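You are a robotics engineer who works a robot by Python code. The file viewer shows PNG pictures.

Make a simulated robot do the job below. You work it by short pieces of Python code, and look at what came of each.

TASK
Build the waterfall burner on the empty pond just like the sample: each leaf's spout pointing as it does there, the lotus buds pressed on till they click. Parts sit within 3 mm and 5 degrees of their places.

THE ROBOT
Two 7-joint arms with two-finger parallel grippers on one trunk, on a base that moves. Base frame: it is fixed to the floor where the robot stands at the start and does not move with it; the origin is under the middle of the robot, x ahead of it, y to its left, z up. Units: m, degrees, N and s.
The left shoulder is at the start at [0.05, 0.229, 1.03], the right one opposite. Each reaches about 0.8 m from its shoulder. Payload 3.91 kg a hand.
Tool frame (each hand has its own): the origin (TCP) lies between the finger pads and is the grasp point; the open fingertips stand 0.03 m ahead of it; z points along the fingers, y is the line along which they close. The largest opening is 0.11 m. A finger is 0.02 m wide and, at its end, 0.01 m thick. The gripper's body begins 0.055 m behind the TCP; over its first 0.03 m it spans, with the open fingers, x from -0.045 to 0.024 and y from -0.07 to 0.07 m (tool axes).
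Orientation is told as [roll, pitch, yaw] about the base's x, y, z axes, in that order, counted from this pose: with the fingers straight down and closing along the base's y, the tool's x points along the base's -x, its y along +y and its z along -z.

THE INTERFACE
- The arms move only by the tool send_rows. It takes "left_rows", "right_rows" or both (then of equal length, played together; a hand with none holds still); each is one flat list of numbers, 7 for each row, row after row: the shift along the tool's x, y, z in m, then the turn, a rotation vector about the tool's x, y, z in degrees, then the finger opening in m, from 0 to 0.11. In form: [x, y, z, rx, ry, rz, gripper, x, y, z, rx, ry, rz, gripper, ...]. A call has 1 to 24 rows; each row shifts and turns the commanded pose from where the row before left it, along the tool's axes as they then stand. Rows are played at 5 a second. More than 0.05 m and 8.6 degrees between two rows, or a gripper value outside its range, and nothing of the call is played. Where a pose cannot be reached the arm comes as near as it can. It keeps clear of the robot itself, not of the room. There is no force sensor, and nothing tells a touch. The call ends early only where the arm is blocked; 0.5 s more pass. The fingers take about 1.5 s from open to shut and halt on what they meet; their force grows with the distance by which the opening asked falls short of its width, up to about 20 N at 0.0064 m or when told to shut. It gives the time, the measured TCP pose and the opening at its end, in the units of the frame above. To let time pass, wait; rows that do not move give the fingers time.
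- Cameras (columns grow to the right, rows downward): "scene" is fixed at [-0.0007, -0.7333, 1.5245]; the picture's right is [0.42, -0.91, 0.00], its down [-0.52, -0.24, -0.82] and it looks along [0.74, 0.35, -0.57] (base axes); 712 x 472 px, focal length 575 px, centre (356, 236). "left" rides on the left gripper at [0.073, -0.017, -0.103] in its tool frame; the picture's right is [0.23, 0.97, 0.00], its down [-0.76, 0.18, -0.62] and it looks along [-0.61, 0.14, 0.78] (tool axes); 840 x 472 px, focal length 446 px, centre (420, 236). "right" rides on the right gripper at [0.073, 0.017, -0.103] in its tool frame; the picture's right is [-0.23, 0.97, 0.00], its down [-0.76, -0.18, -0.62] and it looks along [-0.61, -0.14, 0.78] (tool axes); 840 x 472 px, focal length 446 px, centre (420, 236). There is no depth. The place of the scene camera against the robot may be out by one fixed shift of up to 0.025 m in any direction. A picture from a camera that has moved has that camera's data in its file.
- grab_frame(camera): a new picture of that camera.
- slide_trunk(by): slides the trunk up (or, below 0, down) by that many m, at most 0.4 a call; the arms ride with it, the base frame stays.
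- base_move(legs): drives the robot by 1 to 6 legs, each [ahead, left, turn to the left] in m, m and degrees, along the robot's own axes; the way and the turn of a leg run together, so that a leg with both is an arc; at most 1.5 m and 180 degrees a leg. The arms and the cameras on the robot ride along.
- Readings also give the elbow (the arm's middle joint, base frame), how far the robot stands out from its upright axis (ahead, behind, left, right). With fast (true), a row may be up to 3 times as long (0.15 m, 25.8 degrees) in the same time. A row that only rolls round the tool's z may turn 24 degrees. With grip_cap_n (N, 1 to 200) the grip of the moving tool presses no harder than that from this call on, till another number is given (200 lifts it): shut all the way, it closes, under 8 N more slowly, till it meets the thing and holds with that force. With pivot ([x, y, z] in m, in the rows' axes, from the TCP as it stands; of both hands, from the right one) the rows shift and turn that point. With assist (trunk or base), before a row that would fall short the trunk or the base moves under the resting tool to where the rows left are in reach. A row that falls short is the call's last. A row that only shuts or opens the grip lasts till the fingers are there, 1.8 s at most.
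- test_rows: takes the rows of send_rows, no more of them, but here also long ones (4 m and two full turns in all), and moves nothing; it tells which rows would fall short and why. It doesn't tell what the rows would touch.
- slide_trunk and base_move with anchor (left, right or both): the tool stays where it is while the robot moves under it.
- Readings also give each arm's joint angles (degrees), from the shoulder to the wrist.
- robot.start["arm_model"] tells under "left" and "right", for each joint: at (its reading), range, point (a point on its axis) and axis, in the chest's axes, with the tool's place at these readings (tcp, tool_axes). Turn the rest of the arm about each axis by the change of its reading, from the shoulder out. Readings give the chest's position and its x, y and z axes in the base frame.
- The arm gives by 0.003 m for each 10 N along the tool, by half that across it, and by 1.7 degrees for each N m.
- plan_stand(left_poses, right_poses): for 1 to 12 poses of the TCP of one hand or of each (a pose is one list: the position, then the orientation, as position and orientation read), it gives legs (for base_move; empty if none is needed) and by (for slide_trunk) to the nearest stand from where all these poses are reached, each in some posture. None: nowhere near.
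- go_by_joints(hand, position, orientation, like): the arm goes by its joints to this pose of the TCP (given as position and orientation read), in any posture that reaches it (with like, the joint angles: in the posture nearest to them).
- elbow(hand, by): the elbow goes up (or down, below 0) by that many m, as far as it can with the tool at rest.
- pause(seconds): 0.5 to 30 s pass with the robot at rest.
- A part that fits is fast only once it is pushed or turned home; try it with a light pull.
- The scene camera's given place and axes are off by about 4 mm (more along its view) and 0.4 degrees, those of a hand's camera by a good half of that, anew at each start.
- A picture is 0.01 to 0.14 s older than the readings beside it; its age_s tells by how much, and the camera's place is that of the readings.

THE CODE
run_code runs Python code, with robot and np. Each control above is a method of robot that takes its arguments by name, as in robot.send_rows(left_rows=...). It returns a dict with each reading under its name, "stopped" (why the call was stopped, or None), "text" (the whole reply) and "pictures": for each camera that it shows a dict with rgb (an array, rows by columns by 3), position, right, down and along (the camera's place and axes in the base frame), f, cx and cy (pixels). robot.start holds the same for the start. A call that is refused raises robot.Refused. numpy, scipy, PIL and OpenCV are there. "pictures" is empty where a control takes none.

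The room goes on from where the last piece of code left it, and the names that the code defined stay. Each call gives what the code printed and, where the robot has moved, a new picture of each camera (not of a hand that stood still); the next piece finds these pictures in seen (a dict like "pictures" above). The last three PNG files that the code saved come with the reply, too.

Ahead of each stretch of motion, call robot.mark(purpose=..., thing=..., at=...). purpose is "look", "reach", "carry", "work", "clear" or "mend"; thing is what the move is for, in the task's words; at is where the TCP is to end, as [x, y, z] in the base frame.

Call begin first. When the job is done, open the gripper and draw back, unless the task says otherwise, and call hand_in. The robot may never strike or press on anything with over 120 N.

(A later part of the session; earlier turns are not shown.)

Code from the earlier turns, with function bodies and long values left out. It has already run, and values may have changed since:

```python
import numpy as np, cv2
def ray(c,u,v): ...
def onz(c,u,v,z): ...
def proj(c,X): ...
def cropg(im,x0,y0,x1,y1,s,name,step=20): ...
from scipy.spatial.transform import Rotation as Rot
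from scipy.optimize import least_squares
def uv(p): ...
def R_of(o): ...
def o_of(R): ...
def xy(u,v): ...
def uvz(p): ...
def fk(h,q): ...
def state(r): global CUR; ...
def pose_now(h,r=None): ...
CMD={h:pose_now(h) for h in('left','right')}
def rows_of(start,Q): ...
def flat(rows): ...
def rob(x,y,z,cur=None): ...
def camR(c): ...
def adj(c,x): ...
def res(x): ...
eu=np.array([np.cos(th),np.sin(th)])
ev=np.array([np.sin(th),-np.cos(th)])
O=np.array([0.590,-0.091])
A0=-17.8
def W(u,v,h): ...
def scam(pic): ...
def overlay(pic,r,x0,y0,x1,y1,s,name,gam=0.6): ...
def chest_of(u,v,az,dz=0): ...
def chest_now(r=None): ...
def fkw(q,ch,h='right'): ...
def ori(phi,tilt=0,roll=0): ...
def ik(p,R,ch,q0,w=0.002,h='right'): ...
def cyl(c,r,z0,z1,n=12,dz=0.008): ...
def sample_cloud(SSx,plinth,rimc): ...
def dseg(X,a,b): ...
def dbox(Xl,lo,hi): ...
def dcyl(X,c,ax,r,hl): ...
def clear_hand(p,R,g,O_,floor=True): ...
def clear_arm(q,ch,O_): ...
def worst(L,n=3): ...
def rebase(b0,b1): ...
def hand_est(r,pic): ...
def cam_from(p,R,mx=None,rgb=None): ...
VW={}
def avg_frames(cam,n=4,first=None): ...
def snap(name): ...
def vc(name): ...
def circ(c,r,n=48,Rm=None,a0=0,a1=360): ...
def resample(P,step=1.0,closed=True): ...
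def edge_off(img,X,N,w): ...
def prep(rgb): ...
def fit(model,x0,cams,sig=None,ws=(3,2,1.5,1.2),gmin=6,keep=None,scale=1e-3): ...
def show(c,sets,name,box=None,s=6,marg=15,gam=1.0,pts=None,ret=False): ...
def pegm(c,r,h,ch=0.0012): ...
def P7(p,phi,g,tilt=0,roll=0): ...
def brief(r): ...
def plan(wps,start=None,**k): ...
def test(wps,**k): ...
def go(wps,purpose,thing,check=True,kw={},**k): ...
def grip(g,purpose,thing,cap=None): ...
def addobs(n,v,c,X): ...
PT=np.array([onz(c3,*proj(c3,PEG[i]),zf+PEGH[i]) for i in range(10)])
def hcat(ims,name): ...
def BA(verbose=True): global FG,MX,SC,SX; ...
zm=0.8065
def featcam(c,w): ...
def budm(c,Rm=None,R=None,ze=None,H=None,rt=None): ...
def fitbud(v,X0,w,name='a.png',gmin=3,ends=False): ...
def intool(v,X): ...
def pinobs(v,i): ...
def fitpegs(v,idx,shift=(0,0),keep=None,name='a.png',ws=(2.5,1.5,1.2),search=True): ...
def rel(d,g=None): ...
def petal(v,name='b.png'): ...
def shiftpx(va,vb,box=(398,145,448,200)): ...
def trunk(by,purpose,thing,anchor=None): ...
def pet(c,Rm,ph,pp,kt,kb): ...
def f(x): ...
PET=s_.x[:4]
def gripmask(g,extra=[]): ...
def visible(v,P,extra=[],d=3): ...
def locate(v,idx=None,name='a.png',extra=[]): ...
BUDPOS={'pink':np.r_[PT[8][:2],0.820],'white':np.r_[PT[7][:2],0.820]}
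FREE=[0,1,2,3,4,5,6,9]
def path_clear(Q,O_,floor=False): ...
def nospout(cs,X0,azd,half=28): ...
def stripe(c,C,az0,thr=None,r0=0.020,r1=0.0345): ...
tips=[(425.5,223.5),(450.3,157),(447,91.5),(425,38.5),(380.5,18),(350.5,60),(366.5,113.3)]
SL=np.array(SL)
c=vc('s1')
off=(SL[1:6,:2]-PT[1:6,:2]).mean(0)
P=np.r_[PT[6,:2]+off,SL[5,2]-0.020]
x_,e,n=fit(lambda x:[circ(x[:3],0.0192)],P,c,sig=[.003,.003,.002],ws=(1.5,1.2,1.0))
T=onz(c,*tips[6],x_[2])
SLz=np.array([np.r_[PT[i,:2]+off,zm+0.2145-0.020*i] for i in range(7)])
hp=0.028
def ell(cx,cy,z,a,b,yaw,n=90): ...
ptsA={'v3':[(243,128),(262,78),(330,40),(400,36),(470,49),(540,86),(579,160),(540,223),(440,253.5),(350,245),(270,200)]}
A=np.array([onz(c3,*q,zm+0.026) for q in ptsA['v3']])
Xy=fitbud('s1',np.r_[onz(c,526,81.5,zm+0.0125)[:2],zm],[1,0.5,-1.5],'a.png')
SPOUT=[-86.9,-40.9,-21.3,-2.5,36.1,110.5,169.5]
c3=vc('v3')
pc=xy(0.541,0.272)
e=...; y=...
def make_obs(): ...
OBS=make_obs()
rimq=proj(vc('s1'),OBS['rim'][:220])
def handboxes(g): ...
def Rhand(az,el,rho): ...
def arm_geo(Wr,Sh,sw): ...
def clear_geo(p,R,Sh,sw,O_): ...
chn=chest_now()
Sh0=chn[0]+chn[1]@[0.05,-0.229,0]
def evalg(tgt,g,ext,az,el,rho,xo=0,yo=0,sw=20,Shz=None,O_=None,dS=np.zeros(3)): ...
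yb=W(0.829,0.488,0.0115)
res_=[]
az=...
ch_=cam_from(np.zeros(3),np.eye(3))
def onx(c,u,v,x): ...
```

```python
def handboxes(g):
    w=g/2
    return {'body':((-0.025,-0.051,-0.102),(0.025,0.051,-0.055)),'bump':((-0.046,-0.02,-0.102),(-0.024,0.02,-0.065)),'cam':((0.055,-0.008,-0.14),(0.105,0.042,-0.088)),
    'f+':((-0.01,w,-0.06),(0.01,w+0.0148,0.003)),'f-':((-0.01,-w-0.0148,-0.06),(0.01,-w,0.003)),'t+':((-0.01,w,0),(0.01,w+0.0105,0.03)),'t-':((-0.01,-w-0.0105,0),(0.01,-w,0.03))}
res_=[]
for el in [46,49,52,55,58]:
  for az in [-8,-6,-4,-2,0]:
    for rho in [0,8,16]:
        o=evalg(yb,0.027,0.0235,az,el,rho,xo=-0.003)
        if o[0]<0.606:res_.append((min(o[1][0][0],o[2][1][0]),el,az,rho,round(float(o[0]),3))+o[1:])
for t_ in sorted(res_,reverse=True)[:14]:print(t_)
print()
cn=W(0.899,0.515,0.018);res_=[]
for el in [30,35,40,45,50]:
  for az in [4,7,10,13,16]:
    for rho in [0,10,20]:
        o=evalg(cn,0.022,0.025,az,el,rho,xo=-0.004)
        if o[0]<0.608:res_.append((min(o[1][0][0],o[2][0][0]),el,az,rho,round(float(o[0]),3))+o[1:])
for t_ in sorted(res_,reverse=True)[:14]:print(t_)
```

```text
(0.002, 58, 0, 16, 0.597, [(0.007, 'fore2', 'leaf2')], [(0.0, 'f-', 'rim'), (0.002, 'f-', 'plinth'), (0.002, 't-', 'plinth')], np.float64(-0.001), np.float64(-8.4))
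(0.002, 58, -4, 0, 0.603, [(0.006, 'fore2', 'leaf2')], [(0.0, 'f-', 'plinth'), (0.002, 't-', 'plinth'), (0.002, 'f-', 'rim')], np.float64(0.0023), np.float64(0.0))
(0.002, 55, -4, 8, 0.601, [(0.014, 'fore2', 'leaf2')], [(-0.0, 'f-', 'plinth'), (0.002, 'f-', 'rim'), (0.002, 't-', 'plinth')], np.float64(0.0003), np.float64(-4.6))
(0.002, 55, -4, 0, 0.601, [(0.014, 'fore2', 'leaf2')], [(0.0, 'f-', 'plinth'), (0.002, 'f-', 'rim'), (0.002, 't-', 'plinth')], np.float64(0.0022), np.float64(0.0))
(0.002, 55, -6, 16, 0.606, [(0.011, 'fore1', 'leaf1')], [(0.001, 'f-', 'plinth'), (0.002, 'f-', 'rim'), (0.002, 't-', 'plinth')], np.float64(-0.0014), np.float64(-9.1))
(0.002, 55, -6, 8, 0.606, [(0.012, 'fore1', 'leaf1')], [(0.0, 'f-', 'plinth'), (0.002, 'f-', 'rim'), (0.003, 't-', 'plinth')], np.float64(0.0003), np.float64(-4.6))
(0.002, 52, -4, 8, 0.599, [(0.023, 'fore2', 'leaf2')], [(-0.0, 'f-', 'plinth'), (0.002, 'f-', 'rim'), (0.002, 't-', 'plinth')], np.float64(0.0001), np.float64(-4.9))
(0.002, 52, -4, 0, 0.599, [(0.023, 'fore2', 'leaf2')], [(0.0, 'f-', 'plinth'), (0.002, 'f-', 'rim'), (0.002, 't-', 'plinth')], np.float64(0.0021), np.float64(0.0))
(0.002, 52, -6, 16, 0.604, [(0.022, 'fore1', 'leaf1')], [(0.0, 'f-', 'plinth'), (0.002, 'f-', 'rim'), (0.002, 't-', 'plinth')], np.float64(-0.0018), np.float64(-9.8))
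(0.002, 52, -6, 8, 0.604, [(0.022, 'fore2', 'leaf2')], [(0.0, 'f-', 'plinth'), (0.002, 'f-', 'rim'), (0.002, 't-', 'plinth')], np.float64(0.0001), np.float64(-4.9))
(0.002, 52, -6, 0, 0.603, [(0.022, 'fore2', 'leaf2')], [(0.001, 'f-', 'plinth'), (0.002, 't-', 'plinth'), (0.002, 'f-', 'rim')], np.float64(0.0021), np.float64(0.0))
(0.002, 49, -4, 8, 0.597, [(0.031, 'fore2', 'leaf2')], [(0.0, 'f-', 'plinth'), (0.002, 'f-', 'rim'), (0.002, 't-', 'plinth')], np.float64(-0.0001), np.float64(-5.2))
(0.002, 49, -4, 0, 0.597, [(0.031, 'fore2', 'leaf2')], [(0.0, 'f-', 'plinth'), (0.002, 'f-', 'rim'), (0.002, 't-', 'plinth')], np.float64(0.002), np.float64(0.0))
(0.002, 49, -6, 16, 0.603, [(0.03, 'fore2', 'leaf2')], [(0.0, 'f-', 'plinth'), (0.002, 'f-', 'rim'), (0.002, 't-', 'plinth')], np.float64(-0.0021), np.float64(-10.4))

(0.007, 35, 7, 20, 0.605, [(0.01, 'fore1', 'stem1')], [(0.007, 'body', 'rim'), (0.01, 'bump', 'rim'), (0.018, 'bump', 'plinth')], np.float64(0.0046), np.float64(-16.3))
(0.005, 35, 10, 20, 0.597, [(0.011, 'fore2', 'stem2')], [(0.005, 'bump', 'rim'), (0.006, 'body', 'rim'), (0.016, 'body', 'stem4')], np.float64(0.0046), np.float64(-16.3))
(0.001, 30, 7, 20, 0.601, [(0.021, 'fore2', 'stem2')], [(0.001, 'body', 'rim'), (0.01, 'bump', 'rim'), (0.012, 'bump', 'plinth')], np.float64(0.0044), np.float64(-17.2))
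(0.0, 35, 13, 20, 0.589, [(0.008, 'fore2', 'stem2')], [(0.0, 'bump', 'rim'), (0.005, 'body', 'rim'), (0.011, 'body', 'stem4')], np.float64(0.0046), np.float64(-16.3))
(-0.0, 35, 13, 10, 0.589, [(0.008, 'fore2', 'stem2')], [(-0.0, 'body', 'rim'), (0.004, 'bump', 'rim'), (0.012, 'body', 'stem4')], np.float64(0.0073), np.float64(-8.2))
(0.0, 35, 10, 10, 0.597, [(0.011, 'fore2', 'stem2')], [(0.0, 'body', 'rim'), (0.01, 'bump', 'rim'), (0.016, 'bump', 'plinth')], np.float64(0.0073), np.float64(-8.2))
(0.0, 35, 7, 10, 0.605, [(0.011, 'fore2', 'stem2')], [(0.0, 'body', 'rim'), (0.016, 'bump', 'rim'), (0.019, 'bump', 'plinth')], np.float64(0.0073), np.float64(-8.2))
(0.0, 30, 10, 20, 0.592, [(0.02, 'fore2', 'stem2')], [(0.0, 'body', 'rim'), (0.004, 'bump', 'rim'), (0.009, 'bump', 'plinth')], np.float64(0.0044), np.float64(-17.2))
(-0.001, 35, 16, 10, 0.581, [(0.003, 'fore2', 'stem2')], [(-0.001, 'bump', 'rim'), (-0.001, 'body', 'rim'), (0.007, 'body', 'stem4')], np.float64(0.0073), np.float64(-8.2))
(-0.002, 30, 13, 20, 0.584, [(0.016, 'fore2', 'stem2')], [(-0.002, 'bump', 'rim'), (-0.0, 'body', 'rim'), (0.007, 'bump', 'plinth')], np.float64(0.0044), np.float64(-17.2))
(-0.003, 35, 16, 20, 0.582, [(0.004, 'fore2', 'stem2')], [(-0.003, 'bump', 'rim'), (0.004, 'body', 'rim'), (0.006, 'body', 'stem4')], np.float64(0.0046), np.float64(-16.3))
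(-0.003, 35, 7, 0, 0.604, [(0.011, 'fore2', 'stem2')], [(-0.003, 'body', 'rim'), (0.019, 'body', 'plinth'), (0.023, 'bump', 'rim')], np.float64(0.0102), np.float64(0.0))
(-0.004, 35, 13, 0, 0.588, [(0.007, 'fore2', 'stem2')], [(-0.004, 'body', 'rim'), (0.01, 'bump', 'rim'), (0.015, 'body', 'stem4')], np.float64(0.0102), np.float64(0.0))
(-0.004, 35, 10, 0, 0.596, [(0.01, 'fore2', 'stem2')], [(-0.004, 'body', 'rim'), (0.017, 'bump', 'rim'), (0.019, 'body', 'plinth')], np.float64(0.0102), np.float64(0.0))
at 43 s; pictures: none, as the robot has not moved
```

```python
def PH(p,az,el,g,rho=0):
    o=o_of(Rhand(az,el,rho));ref=A0-180-az;o[2]=ref+(o[2]-ref+180)%360-180
    return np.array(list(p)+list(o)+[g])
def arm_report(r=None,O_=None):
    r=r or CUR;O_=O_ or OBS;p=np.array(r['right_position']);R=R_of(r['right_orientation'])
    print('   clear arm',worst(clear_arm(r['right_joint angles'],chest_now(r),O_),2),'hand',worst(clear_hand(p,R,r['right_gripper_width'],O_),3))
AZ,EL=-5,50;Rg=Rhand(AZ,EL,0);loc=np.array([-0.004,0,0.0245])
Gp=yb-Rg@loc;pre=Gp-0.075*Rg[:,2]+[0,0,0.14]
print(uvz(Gp),uvz(pre),uvz(pre-0.19*Rg[:,2]),CMD['right'])
wps=[(PH(W(0.74,0.48,0.31),-3,55,0.07),0.05),(PH(pre,AZ,EL,0.04),)]
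Q,_=plan(wps);print(path_clear(Q,OBS))
r=go(wps,'reach','yellow lotus bud');arm_report()
c=snap('y1')
```

```text
[0.816 0.489 0.033] [0.768 0.493 0.23 ] [0.647 0.504 0.376] [ 1.18066623e+00 -7.11255920e-01  1.14150000e+00  0.00000000e+00
  3.00000000e+01 -1.97800000e+02  1.10000000e-01]
[(0.035, 't-', 'leaf3'), (0.04, 't-', 'leaf3'), (0.045, 't-', 'top')]
6 rows: every row is in reach
t 45.0 stopped None | uvh [0.77  0.495 0.23 ] err mm [ 1.  -1.8 -0.6] deg [ 0.52  0.19 -0.32] grip 0.0402
   q [12.9, 99.2, -32.8, 32.7, -30.6, 73.9, -73.9] elbow [0.527 0.23  0.386] chest z 1.1483
   clear arm [(0.135, 'fore1', 'top'), (0.138, 'fore2', 'top')] hand [(0.036, 't-', 'leaf3'), (0.049, 'f-', 'leaf2'), (0.049, 't-', 'leaf2')]
at 45 s; pictures: scene, right
```

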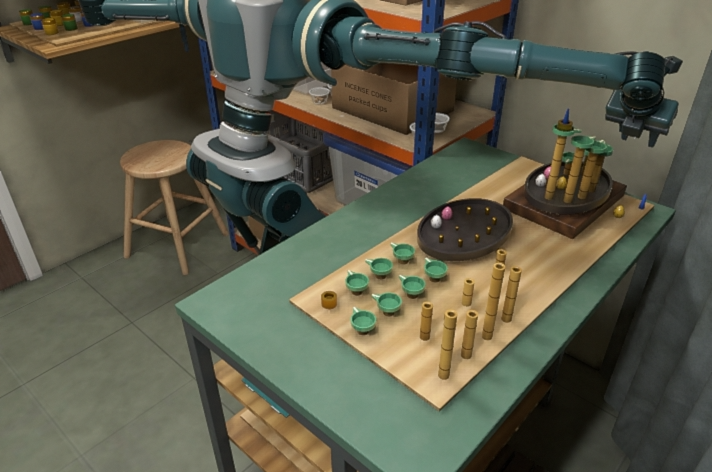

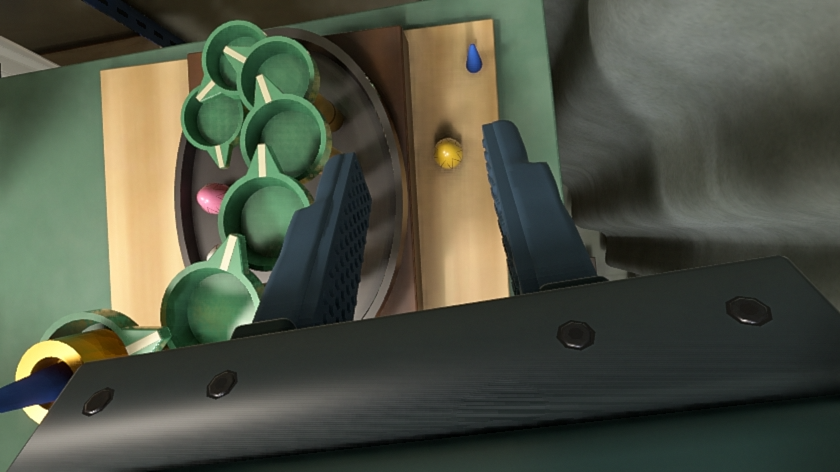

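```python
c=vc('y1');cs1=vc('s1')
cropg(c['rgb'],385,10,505,200,5.5,'a.png',10)
sets=[]
for i in [2,3,4,5,6]:
    x_,e,n=fit(lambda x:[circ(x[:3],0.0192)],SLz[i],c,sig=[.003,.003,.0002],ws=(2.5,1.5,1.2));sets.append(circ(x_,0.0192))
    print(i,np.round((x_-SLz[i])*1000,1),round(e,2),np.round(stripe(c,x_,SPOUT[i]),2))
show(c,sets,'b.png')
def conem(c,Rm=None,r=0.0068,H=0.035,rt=0.0014):
    Rm=np.eye(3) if Rm is None else Rm;c=np.asarray(c,float)
    return np.vstack([circ(c,r,32,Rm),circ(c+Rm[:,2]*(H-rt),rt,16,Rm),c+Rm[:,2]*H])
P=onz(c,474.5,65,zm)
x,e,n=fit(lambda x:[conem([x[0],x[1],zm],None,x[2],x[3])],[P[0],P[1],0.0068,0.035],c,sig=[.01,.01,.001,.003]);print('cone',uvz(np.r_[x[:2],zm]),np.round(x*1000,1),e);coneP=np.r_[x[:2],zm]
show(c,[conem(coneP,None,x[2],x[3])],'c.png',s=12)
```

```text
2 [ 0.  -0.9  0. ] 0.15 [-21.01 -32.54   1.82]
3 [-0.2 -0.7  0. ] 0.13 [ -2.3  -12.57   1.63]
4 [-0.3 -0.8  0. ] 0.12 [36.12 30.18  1.24]
5 [-0.2 -0.9 -0. ] 0.12 [110.47 100.24   1.62]
6 [-0.2 -1.4  0. ] 0.15 [169.02 171.45   0.35]
cone [0.9   0.514 0.   ] [1289.5 -855.5    6.6   35. ] 0.14877531769644392
at 45 s; pictures: a.png, b.png, c.png
```

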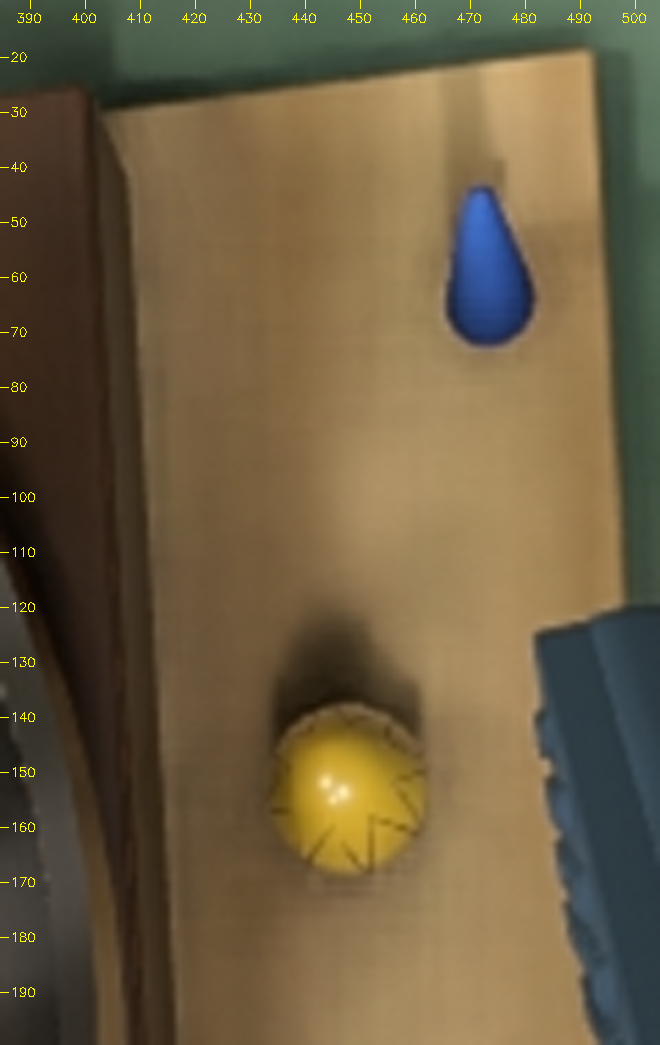

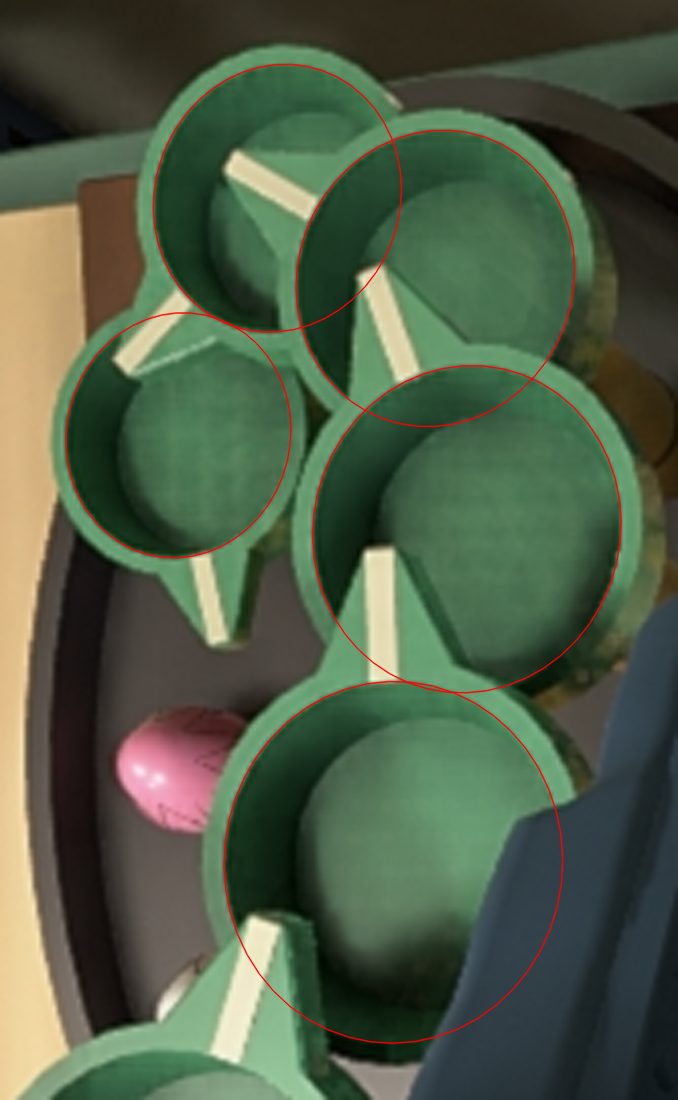

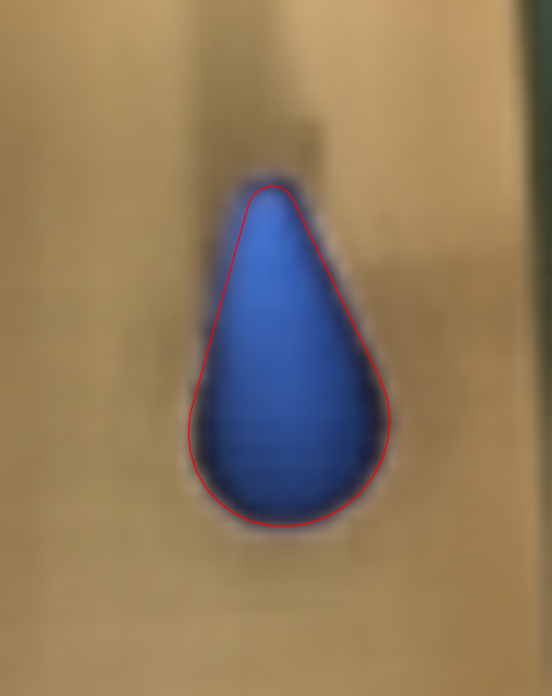

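```python
ybP=onz(c,447.8,153,zm+0.0115);print('bud',np.round(ybP,4),uvz(ybP),[uvz(onz(c,*q,zm)) for q in [(409,60),(414.5,160),(416.5,199)]],'rim',uvz(onz(c,402.5,199,y[2]+0.028)))
def uvf(p):p=np.array(p[:2])-O;return np.array([p@eu,p@ev])
print(uvf(ybP)[1]-uvf(onz(c,414.3,155,zm))[1])
q=CUR['right_joint angles'];chn=chest_now();p=np.array(CUR['right_position']);R=R_of(CUR['right_orientation'])
for dz in [0.05,0.08,0.11,0.14]:
    print(dz,worst(clear_arm(q,(chn[0]-[0,0,dz],chn[1]),OBS),2),worst(clear_hand(p-[0,0,dz],R,0.04,OBS),2))
Gp=ybP-Rg@loc;ch2=(chn[0]-[0,0,0.14],chn[1]);q=np.array(q,float)
for b in [0.05,0.025,0]:
    q,e=ik(Gp-b*Rg[:,2],Rg,ch2,q,0.02);print(b,np.round(q),round(e,2),worst(clear_arm(q,ch2,OBS),2),worst(clear_hand(Gp-b*Rg[:,2],Rg,0.027,OBS),3))
test([(PH(Gp+[0,0,0.14],AZ,EL,0.04),)])
```

```text
bud [ 1.231  -0.8093  0.818 ] [0.83  0.488 0.011] [array([0.911, 0.463, 0.   ]), array([0.83, 0.46, 0.  ]), array([0.798, 0.459, 0.   ])] rim [0.794 0.457 0.054]
0.027807810152756463
0.05 [(0.105, 'fore1', 'top'), (0.108, 'fore2', 'top')] [(0.022, 'f-', 'leaf3'), (0.024, 't-', 'leaf3')]
0.08 [(0.093, 'fore1', 'top'), (0.096, 'fore2', 'top')] [(0.022, 'f-', 'leaf3'), (0.024, 'body', 'leaf2')]
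0.11 [(0.082, 'fore1', 'leaf1'), (0.084, 'fore1', 'top')] [(0.019, 'body', 'leaf3'), (0.023, 'body', 'leaf2')]
0.14 [(0.072, 'fore1', 'leaf1'), (0.074, 'fore2', 'leaf1')] [(0.009, 't-', 'rim'), (0.025, 'body', 'leaf3')]
0.05 [ 12.  97. -30.  34. -33.  71. -73.] 0.01 [(0.06, 'fore1', 'leaf1'), (0.06, 'fore2', 'leaf2')] [(0.007, 't-', 'rim'), (0.012, 'f-', 'rim'), (0.016, 't-', 'plinth')]
0.025 [ 21.  90. -22.  33. -53.  73. -70.] 0.07 [(0.043, 'fore2', 'leaf2'), (0.044, 'wrist', 'leaf2')] [(0.003, 'f-', 'rim'), (0.004, 't-', 'plinth'), (0.006, 't-', 'rim')]
0 [ 34.  84. -23.  29. -65.  74. -69.] 0.04 [(0.028, 'fore2', 'leaf2'), (0.035, 'fore1', 'leaf1')] [(0.001, 'f-', 'plinth'), (0.002, 't-', 'plinth'), (0.002, 'f-', 'rim')]
4 rows: every row is in reach
at 45 s; pictures: scene
```

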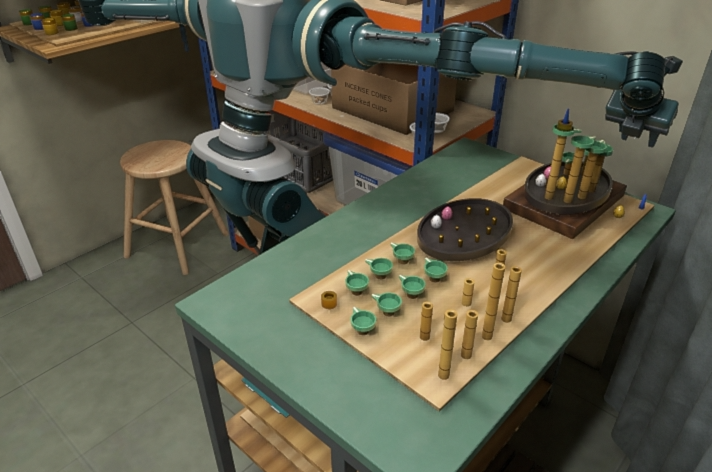

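```python
r=trunk(-0.135,'reach','yellow lotus bud');arm_report()
err=np.array([0.001,-0.0015,-0.0005])
r=go([(PH(Gp-0.036*Rg[:,2]-err,AZ,EL,0.027),0,0.06)],'reach','yellow lotus bud');arm_report()
c=snap('y2');print(np.round((VW['y2']['p0']-CMD['right'][:3])*1000,1))
cropg(c['rgb'],320,50,520,240,6,'a.png',10)
```

```text
t 47.3 stopped None | uvh [0.77  0.495 0.095] err mm [ 0.5 -2.4 -0.3] deg [ 0.52  0.19 -0.32] grip 0.0402
   q [13.0, 99.3, -33.2, 33.0, -30.3, 73.6, -73.8] elbow [0.528 0.233 0.253] chest z 1.0145
   clear arm [(0.072, 'fore1', 'leaf1'), (0.074, 'fore2', 'leaf1')] hand [(0.014, 't-', 'rim'), (0.023, 'body', 'leaf3'), (0.028, 'body', 'leaf2')]
5 rows: every row is in reach
t 49.0 stopped None | uvh [0.795 0.491 0.059] err mm [ 1.4 -1.8 -2. ] deg [ 0.49  0.09 -0.32] grip 0.027
   q [7.1, 92.9, -18.0, 32.9, -41.8, 71.3, -71.5] elbow [0.536 0.234 0.219] chest z 1.0145
   clear arm [(0.048, 'fore2', 'leaf2'), (0.049, 'wrist', 'leaf2')] hand [(0.005, 'f-', 'rim'), (0.006, 't-', 'plinth'), (0.007, 't-', 'rim')]
[ 1.9 -1.8 -1.8]
at 49 s; pictures: scene, right, left, a.png
```

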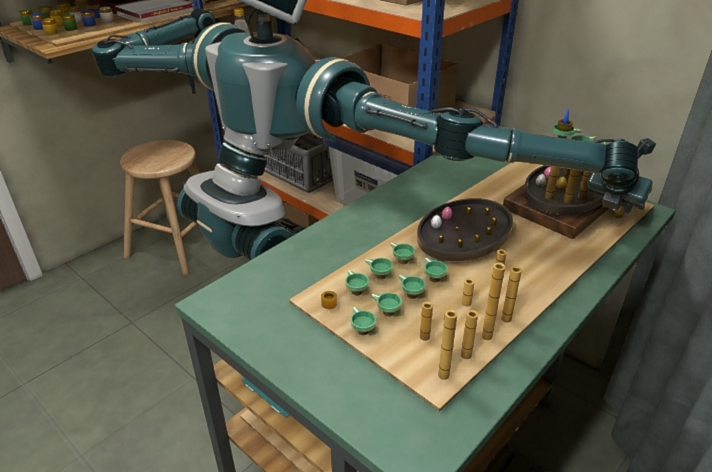

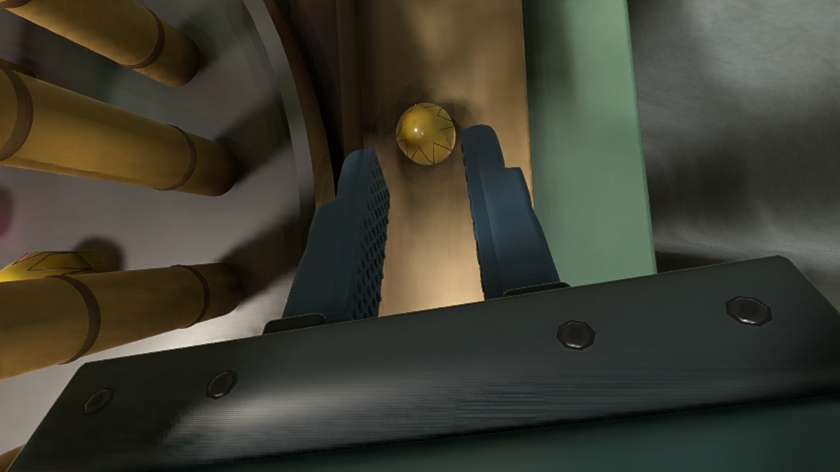

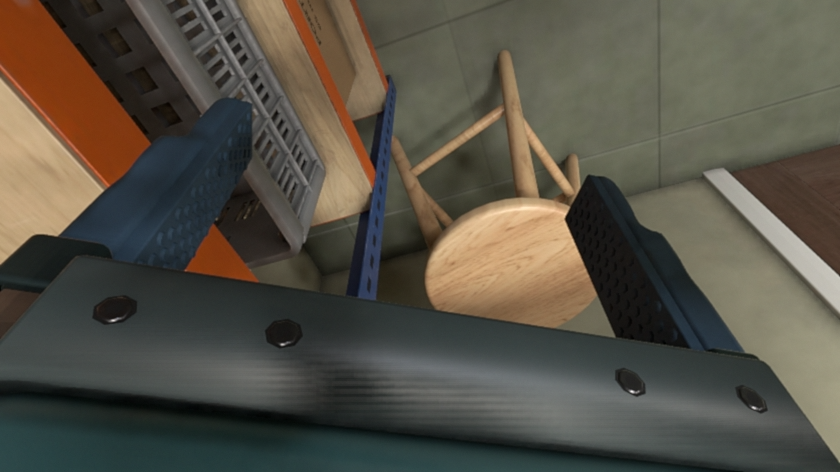

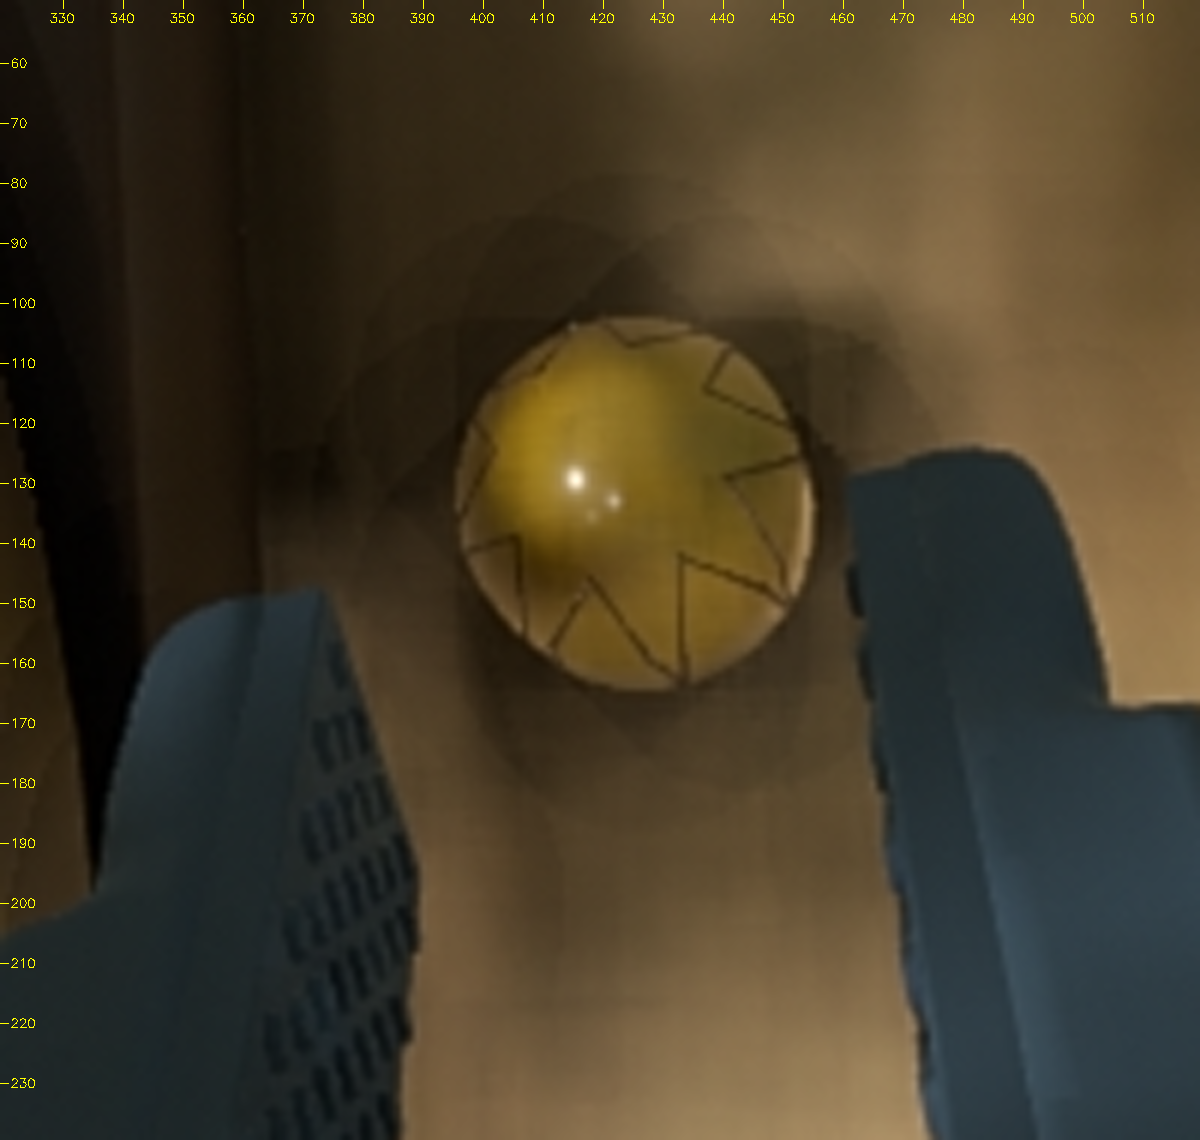

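```python
yt=np.array([(425,107),(437,114.5),(440.5,129),(433,141.7),(418,145.5),(405.5,139),(402,124.5),(409.5,112)])
def fitpet(c,tops,X0,R0=np.eye(3),sig=(1,1,0.0003),sil=None,tilt=False):
    best=None
    for sg in(1,-1):
      for ph in np.arange(0,6.28,0.8):
        def f(x):
            Rm=Rot.from_rotvec([x[4],x[5],0]).as_matrix()@R0
            out=[(proj(c,pet(X0+x[:3],Rm,x[3],PET,[sg*k for k in range(len(tops))],[]))-tops).ravel()/0.4,x[:3]/np.array(sig),x[4:6]/(0.2 if tilt else 0.001)]
            if sil is not None:
                q=proj(c,budm(X0+x[:3],Rm));out.append((0.5*(q.min(0)+q.max(0))-sil)/0.4)
            return np.concatenate(out)
        s_=least_squares(f,[0,0,0,ph,0,0],x_scale=[1e-3]*3+[.1,.02,.02])
        if best is None or s_.cost<best.cost:best=s_
    x=best.x;return X0+x[:3],Rot.from_rotvec([x[4],x[5],0]).as_matrix()@R0,best.cost
X,Rm,e=fitpet(c,yt,np.r_[ybP[:2],zm],sil=(425.5,133.5),sig=(1,1,0.001));print(np.round(X,4),e)
ctr=X+[0,0,0.0115];lt=intool('y2',ctr);print('bud centre in tool',np.round(lt*1000,1))
print('plinth gap',uvf(X)[1]-uvf(onz(c,363.5,145,zm))[1],uvf(X)[1]-uvf(onz(c,343,145,zm+0.028))[1])
d=VW['y2']['R']@(lt-[-0.004,-0.0003,0.0245]);print(d)
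test([(rel(d),0,0.04)])
```

```text
[ 1.2313 -0.8096  0.8057] 10.761010127696867
bud centre in tool [-3.8  0.3 59.7]
plinth gap 0.028222930148563863 0.02851829684540652
[ 0.02196904 -0.00555948 -0.02697686]
5 rows: every row is in reach
at 49 s; pictures: scene
```

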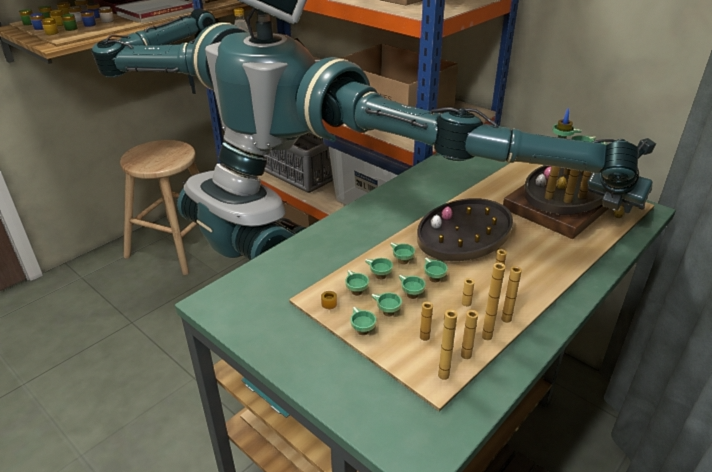

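```python
r=go([(rel(d+[0,0,0.0007]),0,0.035)],'reach','yellow lotus bud');arm_report()
c=snap('y3');print(np.round((VW['y3']['p0']-CMD['right'][:3])*1000,1),'bud centre in tool',np.round(intool('y3',ctr)*1000,1))
cropg((255*(c['rgb']/255.)**0.7).astype(np.uint8),320,100,520,260,6,'a.png',10)
```

```text
6 rows: every row is in reach
t 50.5 stopped None | uvh [0.817 0.488 0.032] err mm [ 1.9  0.1 -2.2] deg [ 0.52  0.19 -0.22] grip 0.027
   q [31.0, 80.9, -9.9, 28.3, -75.9, 77.1, -68.3] elbow [0.562 0.232 0.171] chest z 1.0132
   clear arm [(0.026, 'fore2', 'leaf2'), (0.033, 'fore1', 'leaf1')] hand [(-0.0, 'f-', 'plinth'), (0.001, 't-', 'plinth'), (0.001, 'f-', 'rim')]
[ 1.8 -0.1 -1.8] bud centre in tool [-4.1  1.4 25.3]
at 51 s; pictures: scene, right, a.png
```

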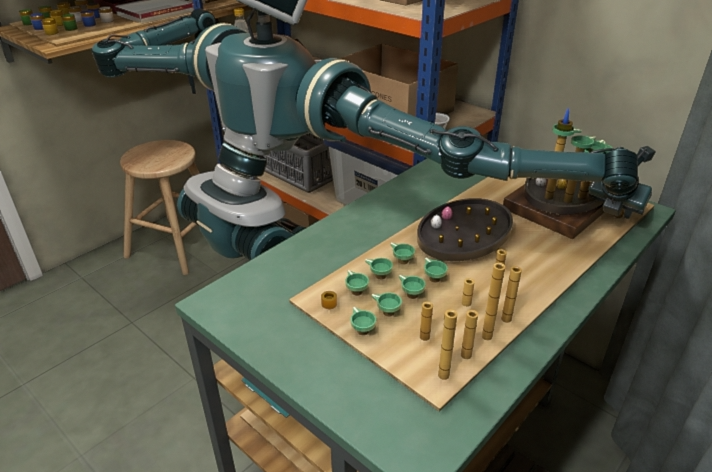

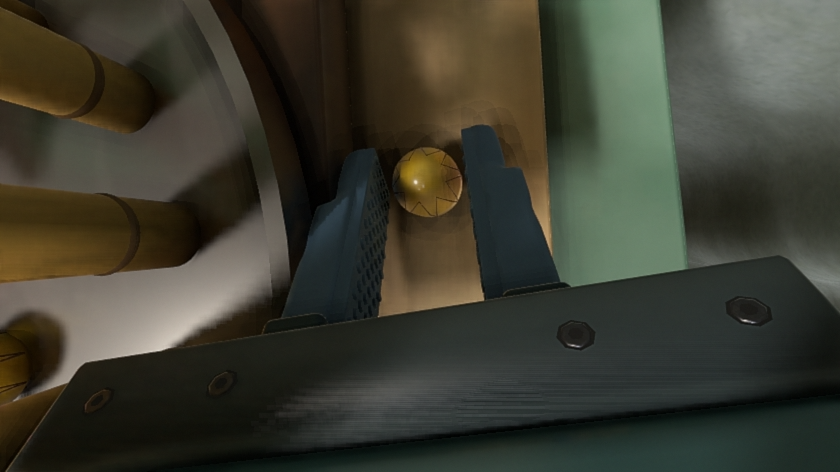

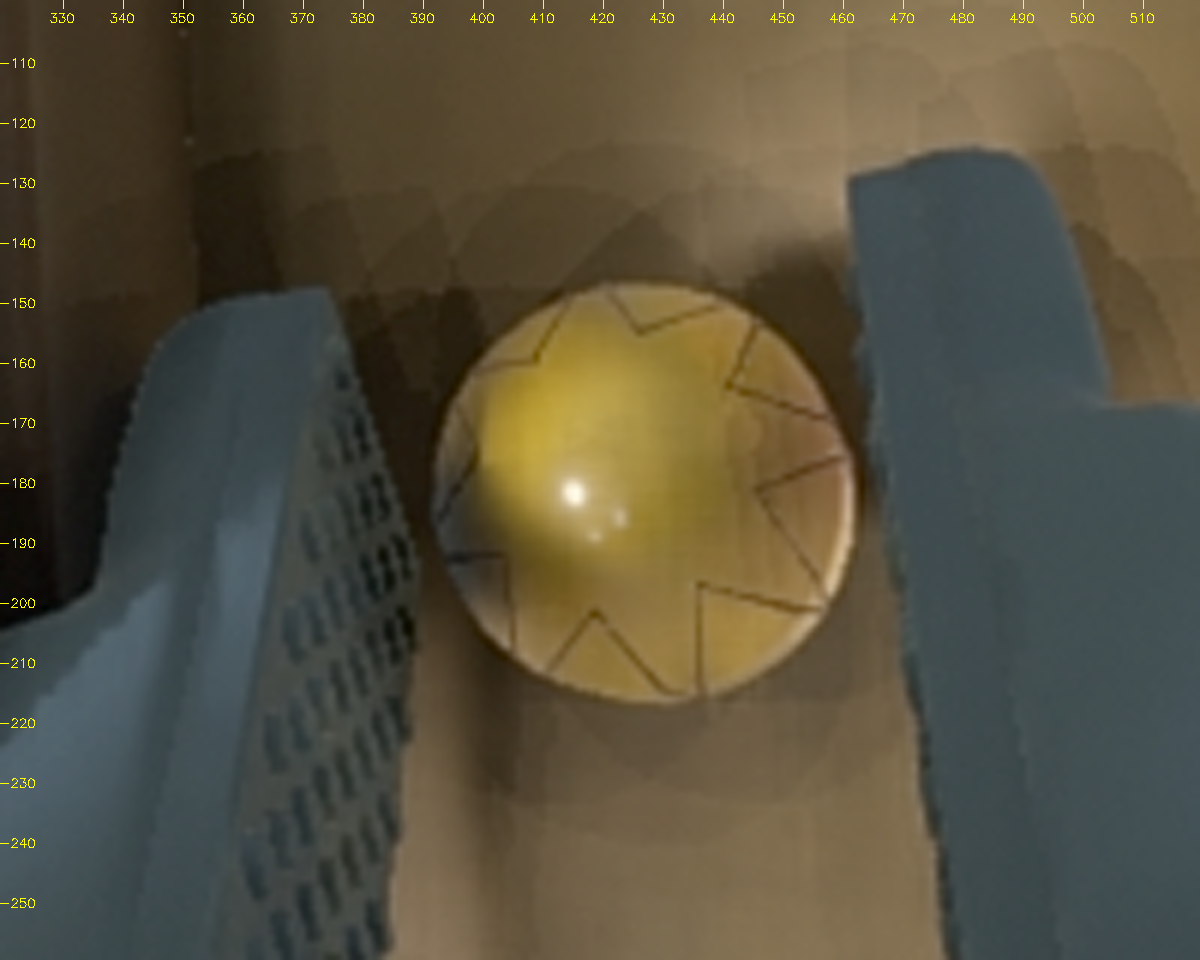

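```python
r=grip(0.0,'reach','yellow lotus bud')
c=snap('y4');cropg((255*(c['rgb']/255.)**0.7).astype(np.uint8),360,120,490,240,8,'a.png',10)
```

```text
t 51.7 stopped None | uvh [0.816 0.489 0.032] err mm [ 0.5 -0.8 -2.2] deg [ 0.52  0.19 -0.22] grip 0.0215
   q [31.7, 80.9, -10.2, 27.9, -76.2, 77.3, -68.6] elbow [0.564 0.228 0.171] chest z 1.0132
at 52 s; pictures: scene, right, a.png
```

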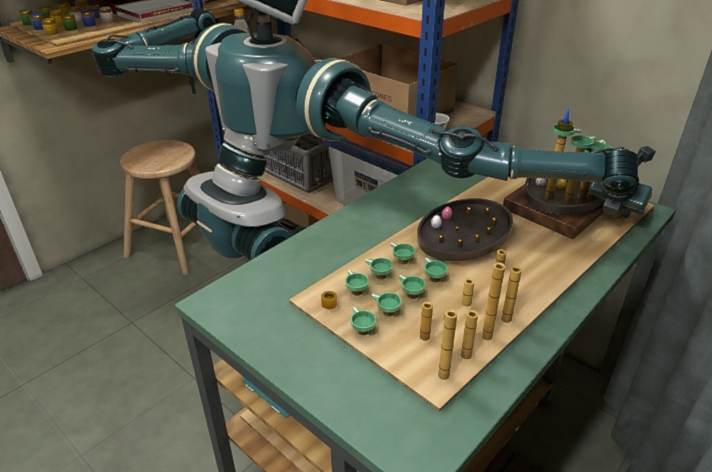

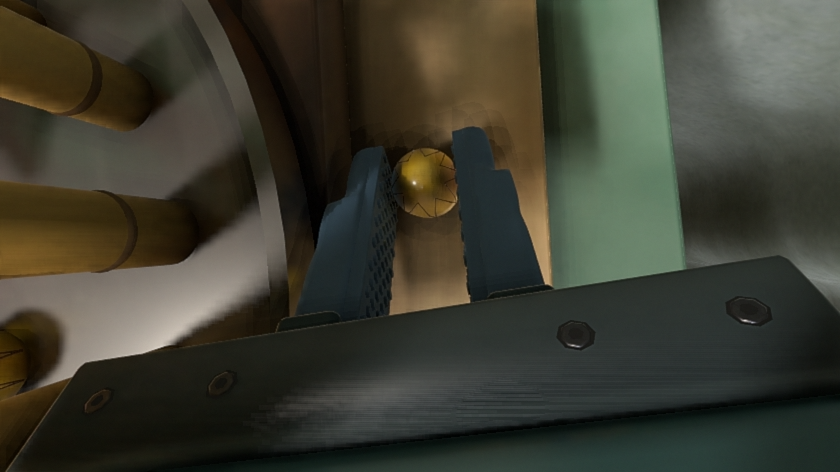

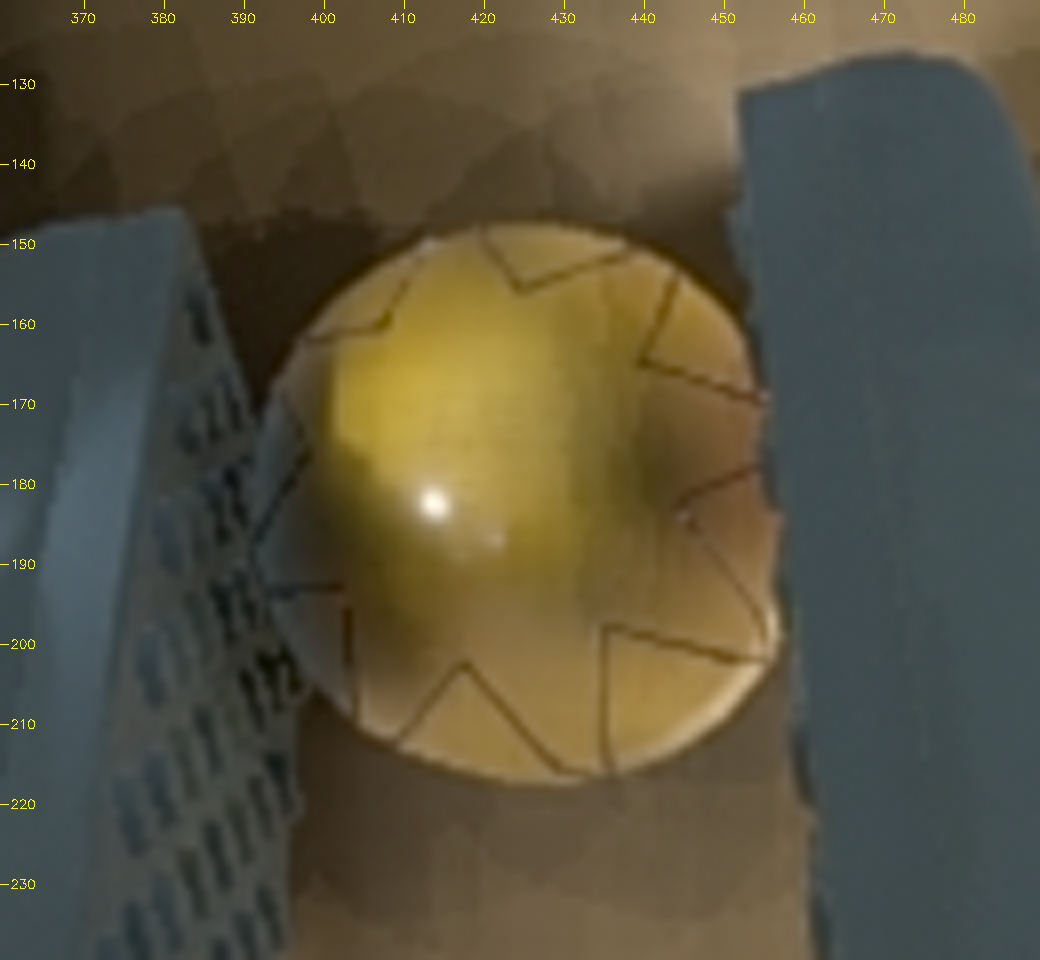

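```python
yt=np.array([(424.8,156),(439.3,165),(444.3,182),(435,197.6),(417.5,202.2),(402.8,193),(398.3,176),(407.7,160)])
X2,Rm,e=fitpet(c,yt,np.r_[X[:2],zm],sil=(425.7,182.5),sig=(1,1,0.0004));print(np.round(X2,4),e)
X3,Rm3,e=fitpet(c,yt,np.r_[X[:2],zm],sil=(425.7,182.5),sig=(1,1,0.0004),tilt=True);print(np.round(X3,4),e,np.degrees(Rot.from_matrix(Rm3).as_rotvec()))
inh=intool('y4',X2);inh_up=VW['y4']['R'].T@[0,0,1.];print(np.round(inh*1000,1),inh_up)
def sim(Q,q=None,ch=None,every=2,O_=None,verbose=True):
    q=np.array(CUR['right_joint angles'] if q is None else q,float);ch=ch or chest_now();O_=O_ or OBS;prev=CMD['right']
    for k,x in enumerate(Q):
        for t_ in (0.5,1):
            z=prev+(x-prev)*t_;q,e=ik(z[:3],R_of(z[3:6]),ch,q,0.02)
        prev=x
        if verbose and(k%every==0 or k==len(Q)-1):
            _,_,P,_=fkw(q,ch);print(k,np.round(q),'e',round(e,1),'elbow',uvz(P[3]),worst(clear_arm(q,ch,O_),1),worst(clear_hand(x[:3],R_of(x[3:6]),max(x[6],0.021),O_,False),1))
    return q
AZ2=-45;Rp=Rhand(AZ2,EL,0);hov=PT[9]+[0,0,0.03]-Rp@inh
p=CMD['right'][:3].copy()
wps=[(PH(p-0.07*Rg[:,2]+np.r_[ev*0.004,0],AZ,EL,0),0.025,0.07),(PH(W(0.63,0.48,0.125),-15,EL,0),0.08),(PH(hov+[0,0,0.035],AZ2,EL,0),0.03),(PH(hov,AZ2,EL,0),0,0.1)]
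Q,_=plan(wps);_=sim(Q);test(wps)
```

```text
[ 1.2295 -0.8097  0.8061] 14.925036084227232
[ 1.2305 -0.8093  0.806 ] 5.996137288265075 [ 0.88258871 -2.40650468  0.        ]
[-11.8   0.1  33.2] [ 0.6389019  -0.00770609 -0.76924962]
0 [ 26.  83.  -8.  29. -72.  77. -69.] e 0.0 elbow [0.556 0.23  0.177] [(0.033, 'fore2', 'leaf2')] [(0.005, 'f-', 'rim')]
2 [  7.  87.   3.  31. -63.  77. -69.] e 0.1 elbow [0.541 0.233 0.196] [(0.049, 'fore2', 'leaf2')] [(0.009, 'f-', 'rim')]
4 [ -4.  84.  36.  32. -83.  85. -67.] e 0.0 elbow [0.534 0.232 0.184] [(0.066, 'fore1', 'leaf1')] [(0.016, 't-', 'rim')]
6 [ -12.   78.   73.   37. -108.  103.  -73.] e 0.0 elbow [0.516 0.23  0.162] [(0.113, 'fore1', 'leaf1')] [(0.042, 't-', 'rim')]
8 [ -37.   71.  100.   48. -104.  115.  -77.] e 0.0 elbow [0.468 0.221 0.145] [(0.171, 'fore1', 'leaf1')] [(0.073, 't-', 'rim')]
10 [-61.  57. 105.  67. -78. 115. -75.] e 0.0 elbow [0.384 0.19  0.137] [(0.204, 'wrist', 'leaf1')] [(0.09, 't+', 'rim')]
12 [-66.  43. 105.  86. -67. 115. -77.] e 8.8 elbow [0.325 0.144 0.125] [(0.226, 'wrist', 'leaf1')] [(0.129, 't+', 'rim')]
14 [-66.  35. 102.  95. -64. 115. -82.] e 10.5 elbow [0.297 0.109 0.111] [(0.237, 'wrist', 'leaf1')] [(0.142, 't+', 'plinth')]
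15 [-66.  34. 100.  95. -65. 115. -83.] e 7.2 elbow [0.297 0.109 0.111] [(0.235, 'wrist', 'leaf1')] [(0.139, 't+', 'plinth')]
16 rows: every row is in reach
at 52 s; pictures: scene
```

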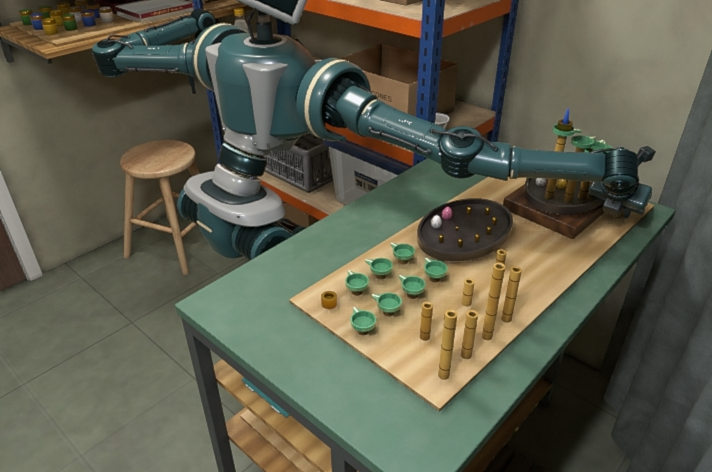

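```python
r=go([(PH(p-0.03*Rg[:,2]+np.r_[ev*0.0012,0],AZ,EL,0),0.01,0.05),(PH(p-0.085*Rg[:,2]+np.r_[ev*0.001,0],AZ,EL,0),0,0.1)],'carry','yellow lotus bud');arm_report()
c=snap('y5');print(shiftpx('y4','y5',(402,152,450,208)))
```

```text
7 rows: every row is in reach
t 54.2 stopped None | uvh [0.762 0.496 0.099] err mm [ 0.2 -1.6 -0.5] deg [0.27 0.14 0.09] grip 0.0215
   q [16.9, 99.9, -37.2, 33.0, -29.8, 74.5, -74.7] elbow [0.524 0.231 0.252] chest z 1.0137
   clear arm [(0.08, 'fore1', 'leaf1'), (0.082, 'fore2', 'leaf1')] hand [(0.024, 't-', 'rim'), (0.027, 'body', 'leaf3'), (0.029, 'body', 'leaf2')]
(array([ 0.07, -0.32]), 0.36)
at 54 s; pictures: scene, right
```

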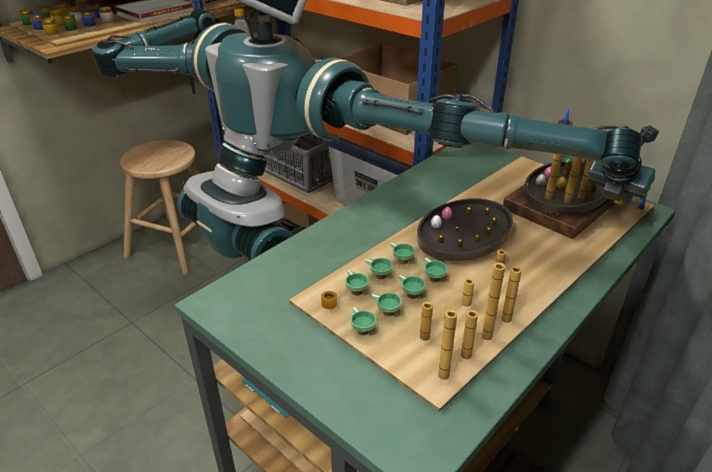

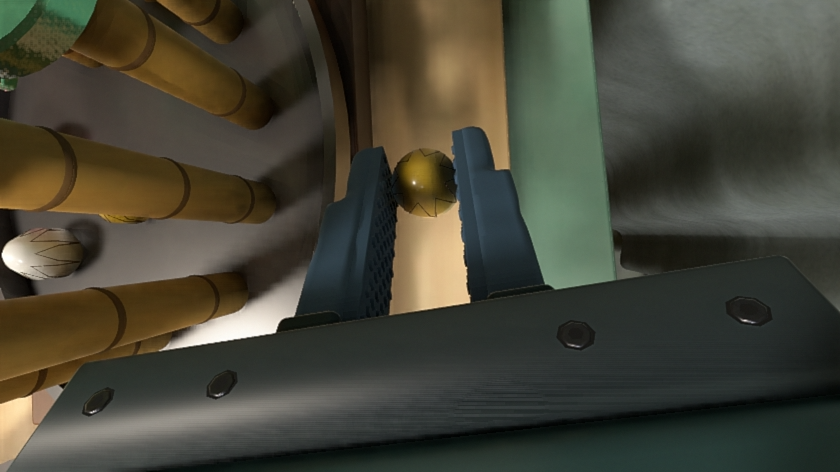

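```python
hov=PT[9]+[0,0,0.010]-Rp@inh-[0.001,0,0]
wps=[(PH(W(0.63,0.48,0.125),-15,EL,0),0.08),(PH(hov+[0,0,0.05],AZ2,EL,0),0.035),(PH(hov,AZ2,EL,0),0,0.08)]
Q,_=plan(wps);qe=sim(Q)
def pond_obs():
    O_={'pegs':np.vstack([cyl(PT[i],0.0046,PT[i][2]-0.01,PT[i][2],8) for i in FREE if i<7]),'rim':ell(y[0],y[1],y[2],y[3]+0.003,y[4]+0.003,y[5]*10,200)}
    for k,P in BUDPOS.items():O_[k]=budm(P)
    return O_
PO=pond_obs()
print(worst(clear_hand(hov-[0,0,0.022],Rp,0.032,PO),4))
test(wps+[(PH(hov-[0,0,0.028],AZ2,EL,0),0,0.08)])
```

```text
0 [ 22. 102. -46.  35. -25.  74. -77.] e 0.0 elbow [0.514 0.228 0.259] [(0.091, 'fore1', 'leaf1')] [(0.026, 't-', 'rim')]
2 [ 36. 109. -69.  39. -16.  80. -87.] e 0.0 elbow [0.475 0.22  0.281] [(0.148, 'fore1', 'leaf1')] [(0.052, 't-', 'rim')]
4 [ 47. 122. -83.  54. -14.  84. -98.] e 0.0 elbow [0.415 0.194 0.31 ] [(0.194, 'wrist', 'leaf1')] [(0.081, 't-', 'rim')]
6 [  51.  135.  -88.   74.  -16.   84. -107.] e 0.0 elbow [0.361 0.152 0.336] [(0.206, 'wrist', 'leaf1')] [(0.098, 't+', 'rim')]
8 [  54.  146.  -91.   90.  -21.   85. -115.] e 0.0 elbow [0.322 0.106 0.351] [(0.225, 'wrist', 'leaf1')] [(0.143, 't+', 'plinth')]
10 [  53.  146.  -97.   93.  -20.   80. -122.] e 0.0 elbow [0.324 0.108 0.352] [(0.226, 'wrist', 'leaf1')] [(0.138, 't+', 'plinth')]
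11 [  54.  145.  -99.   93.  -20.   79. -122.] e 0.0 elbow [0.324 0.111 0.348] [(0.226, 'wrist', 'leaf1')] [(0.136, 't+', 'plinth')]
[(0.005, 't-', 'white'), (0.018, 'f+', 'pegs'), (0.018, 'f-', 'white'), (0.019, 'f-', 'pegs')]
14 rows: every row is in reach
at 54 s; pictures: scene
```

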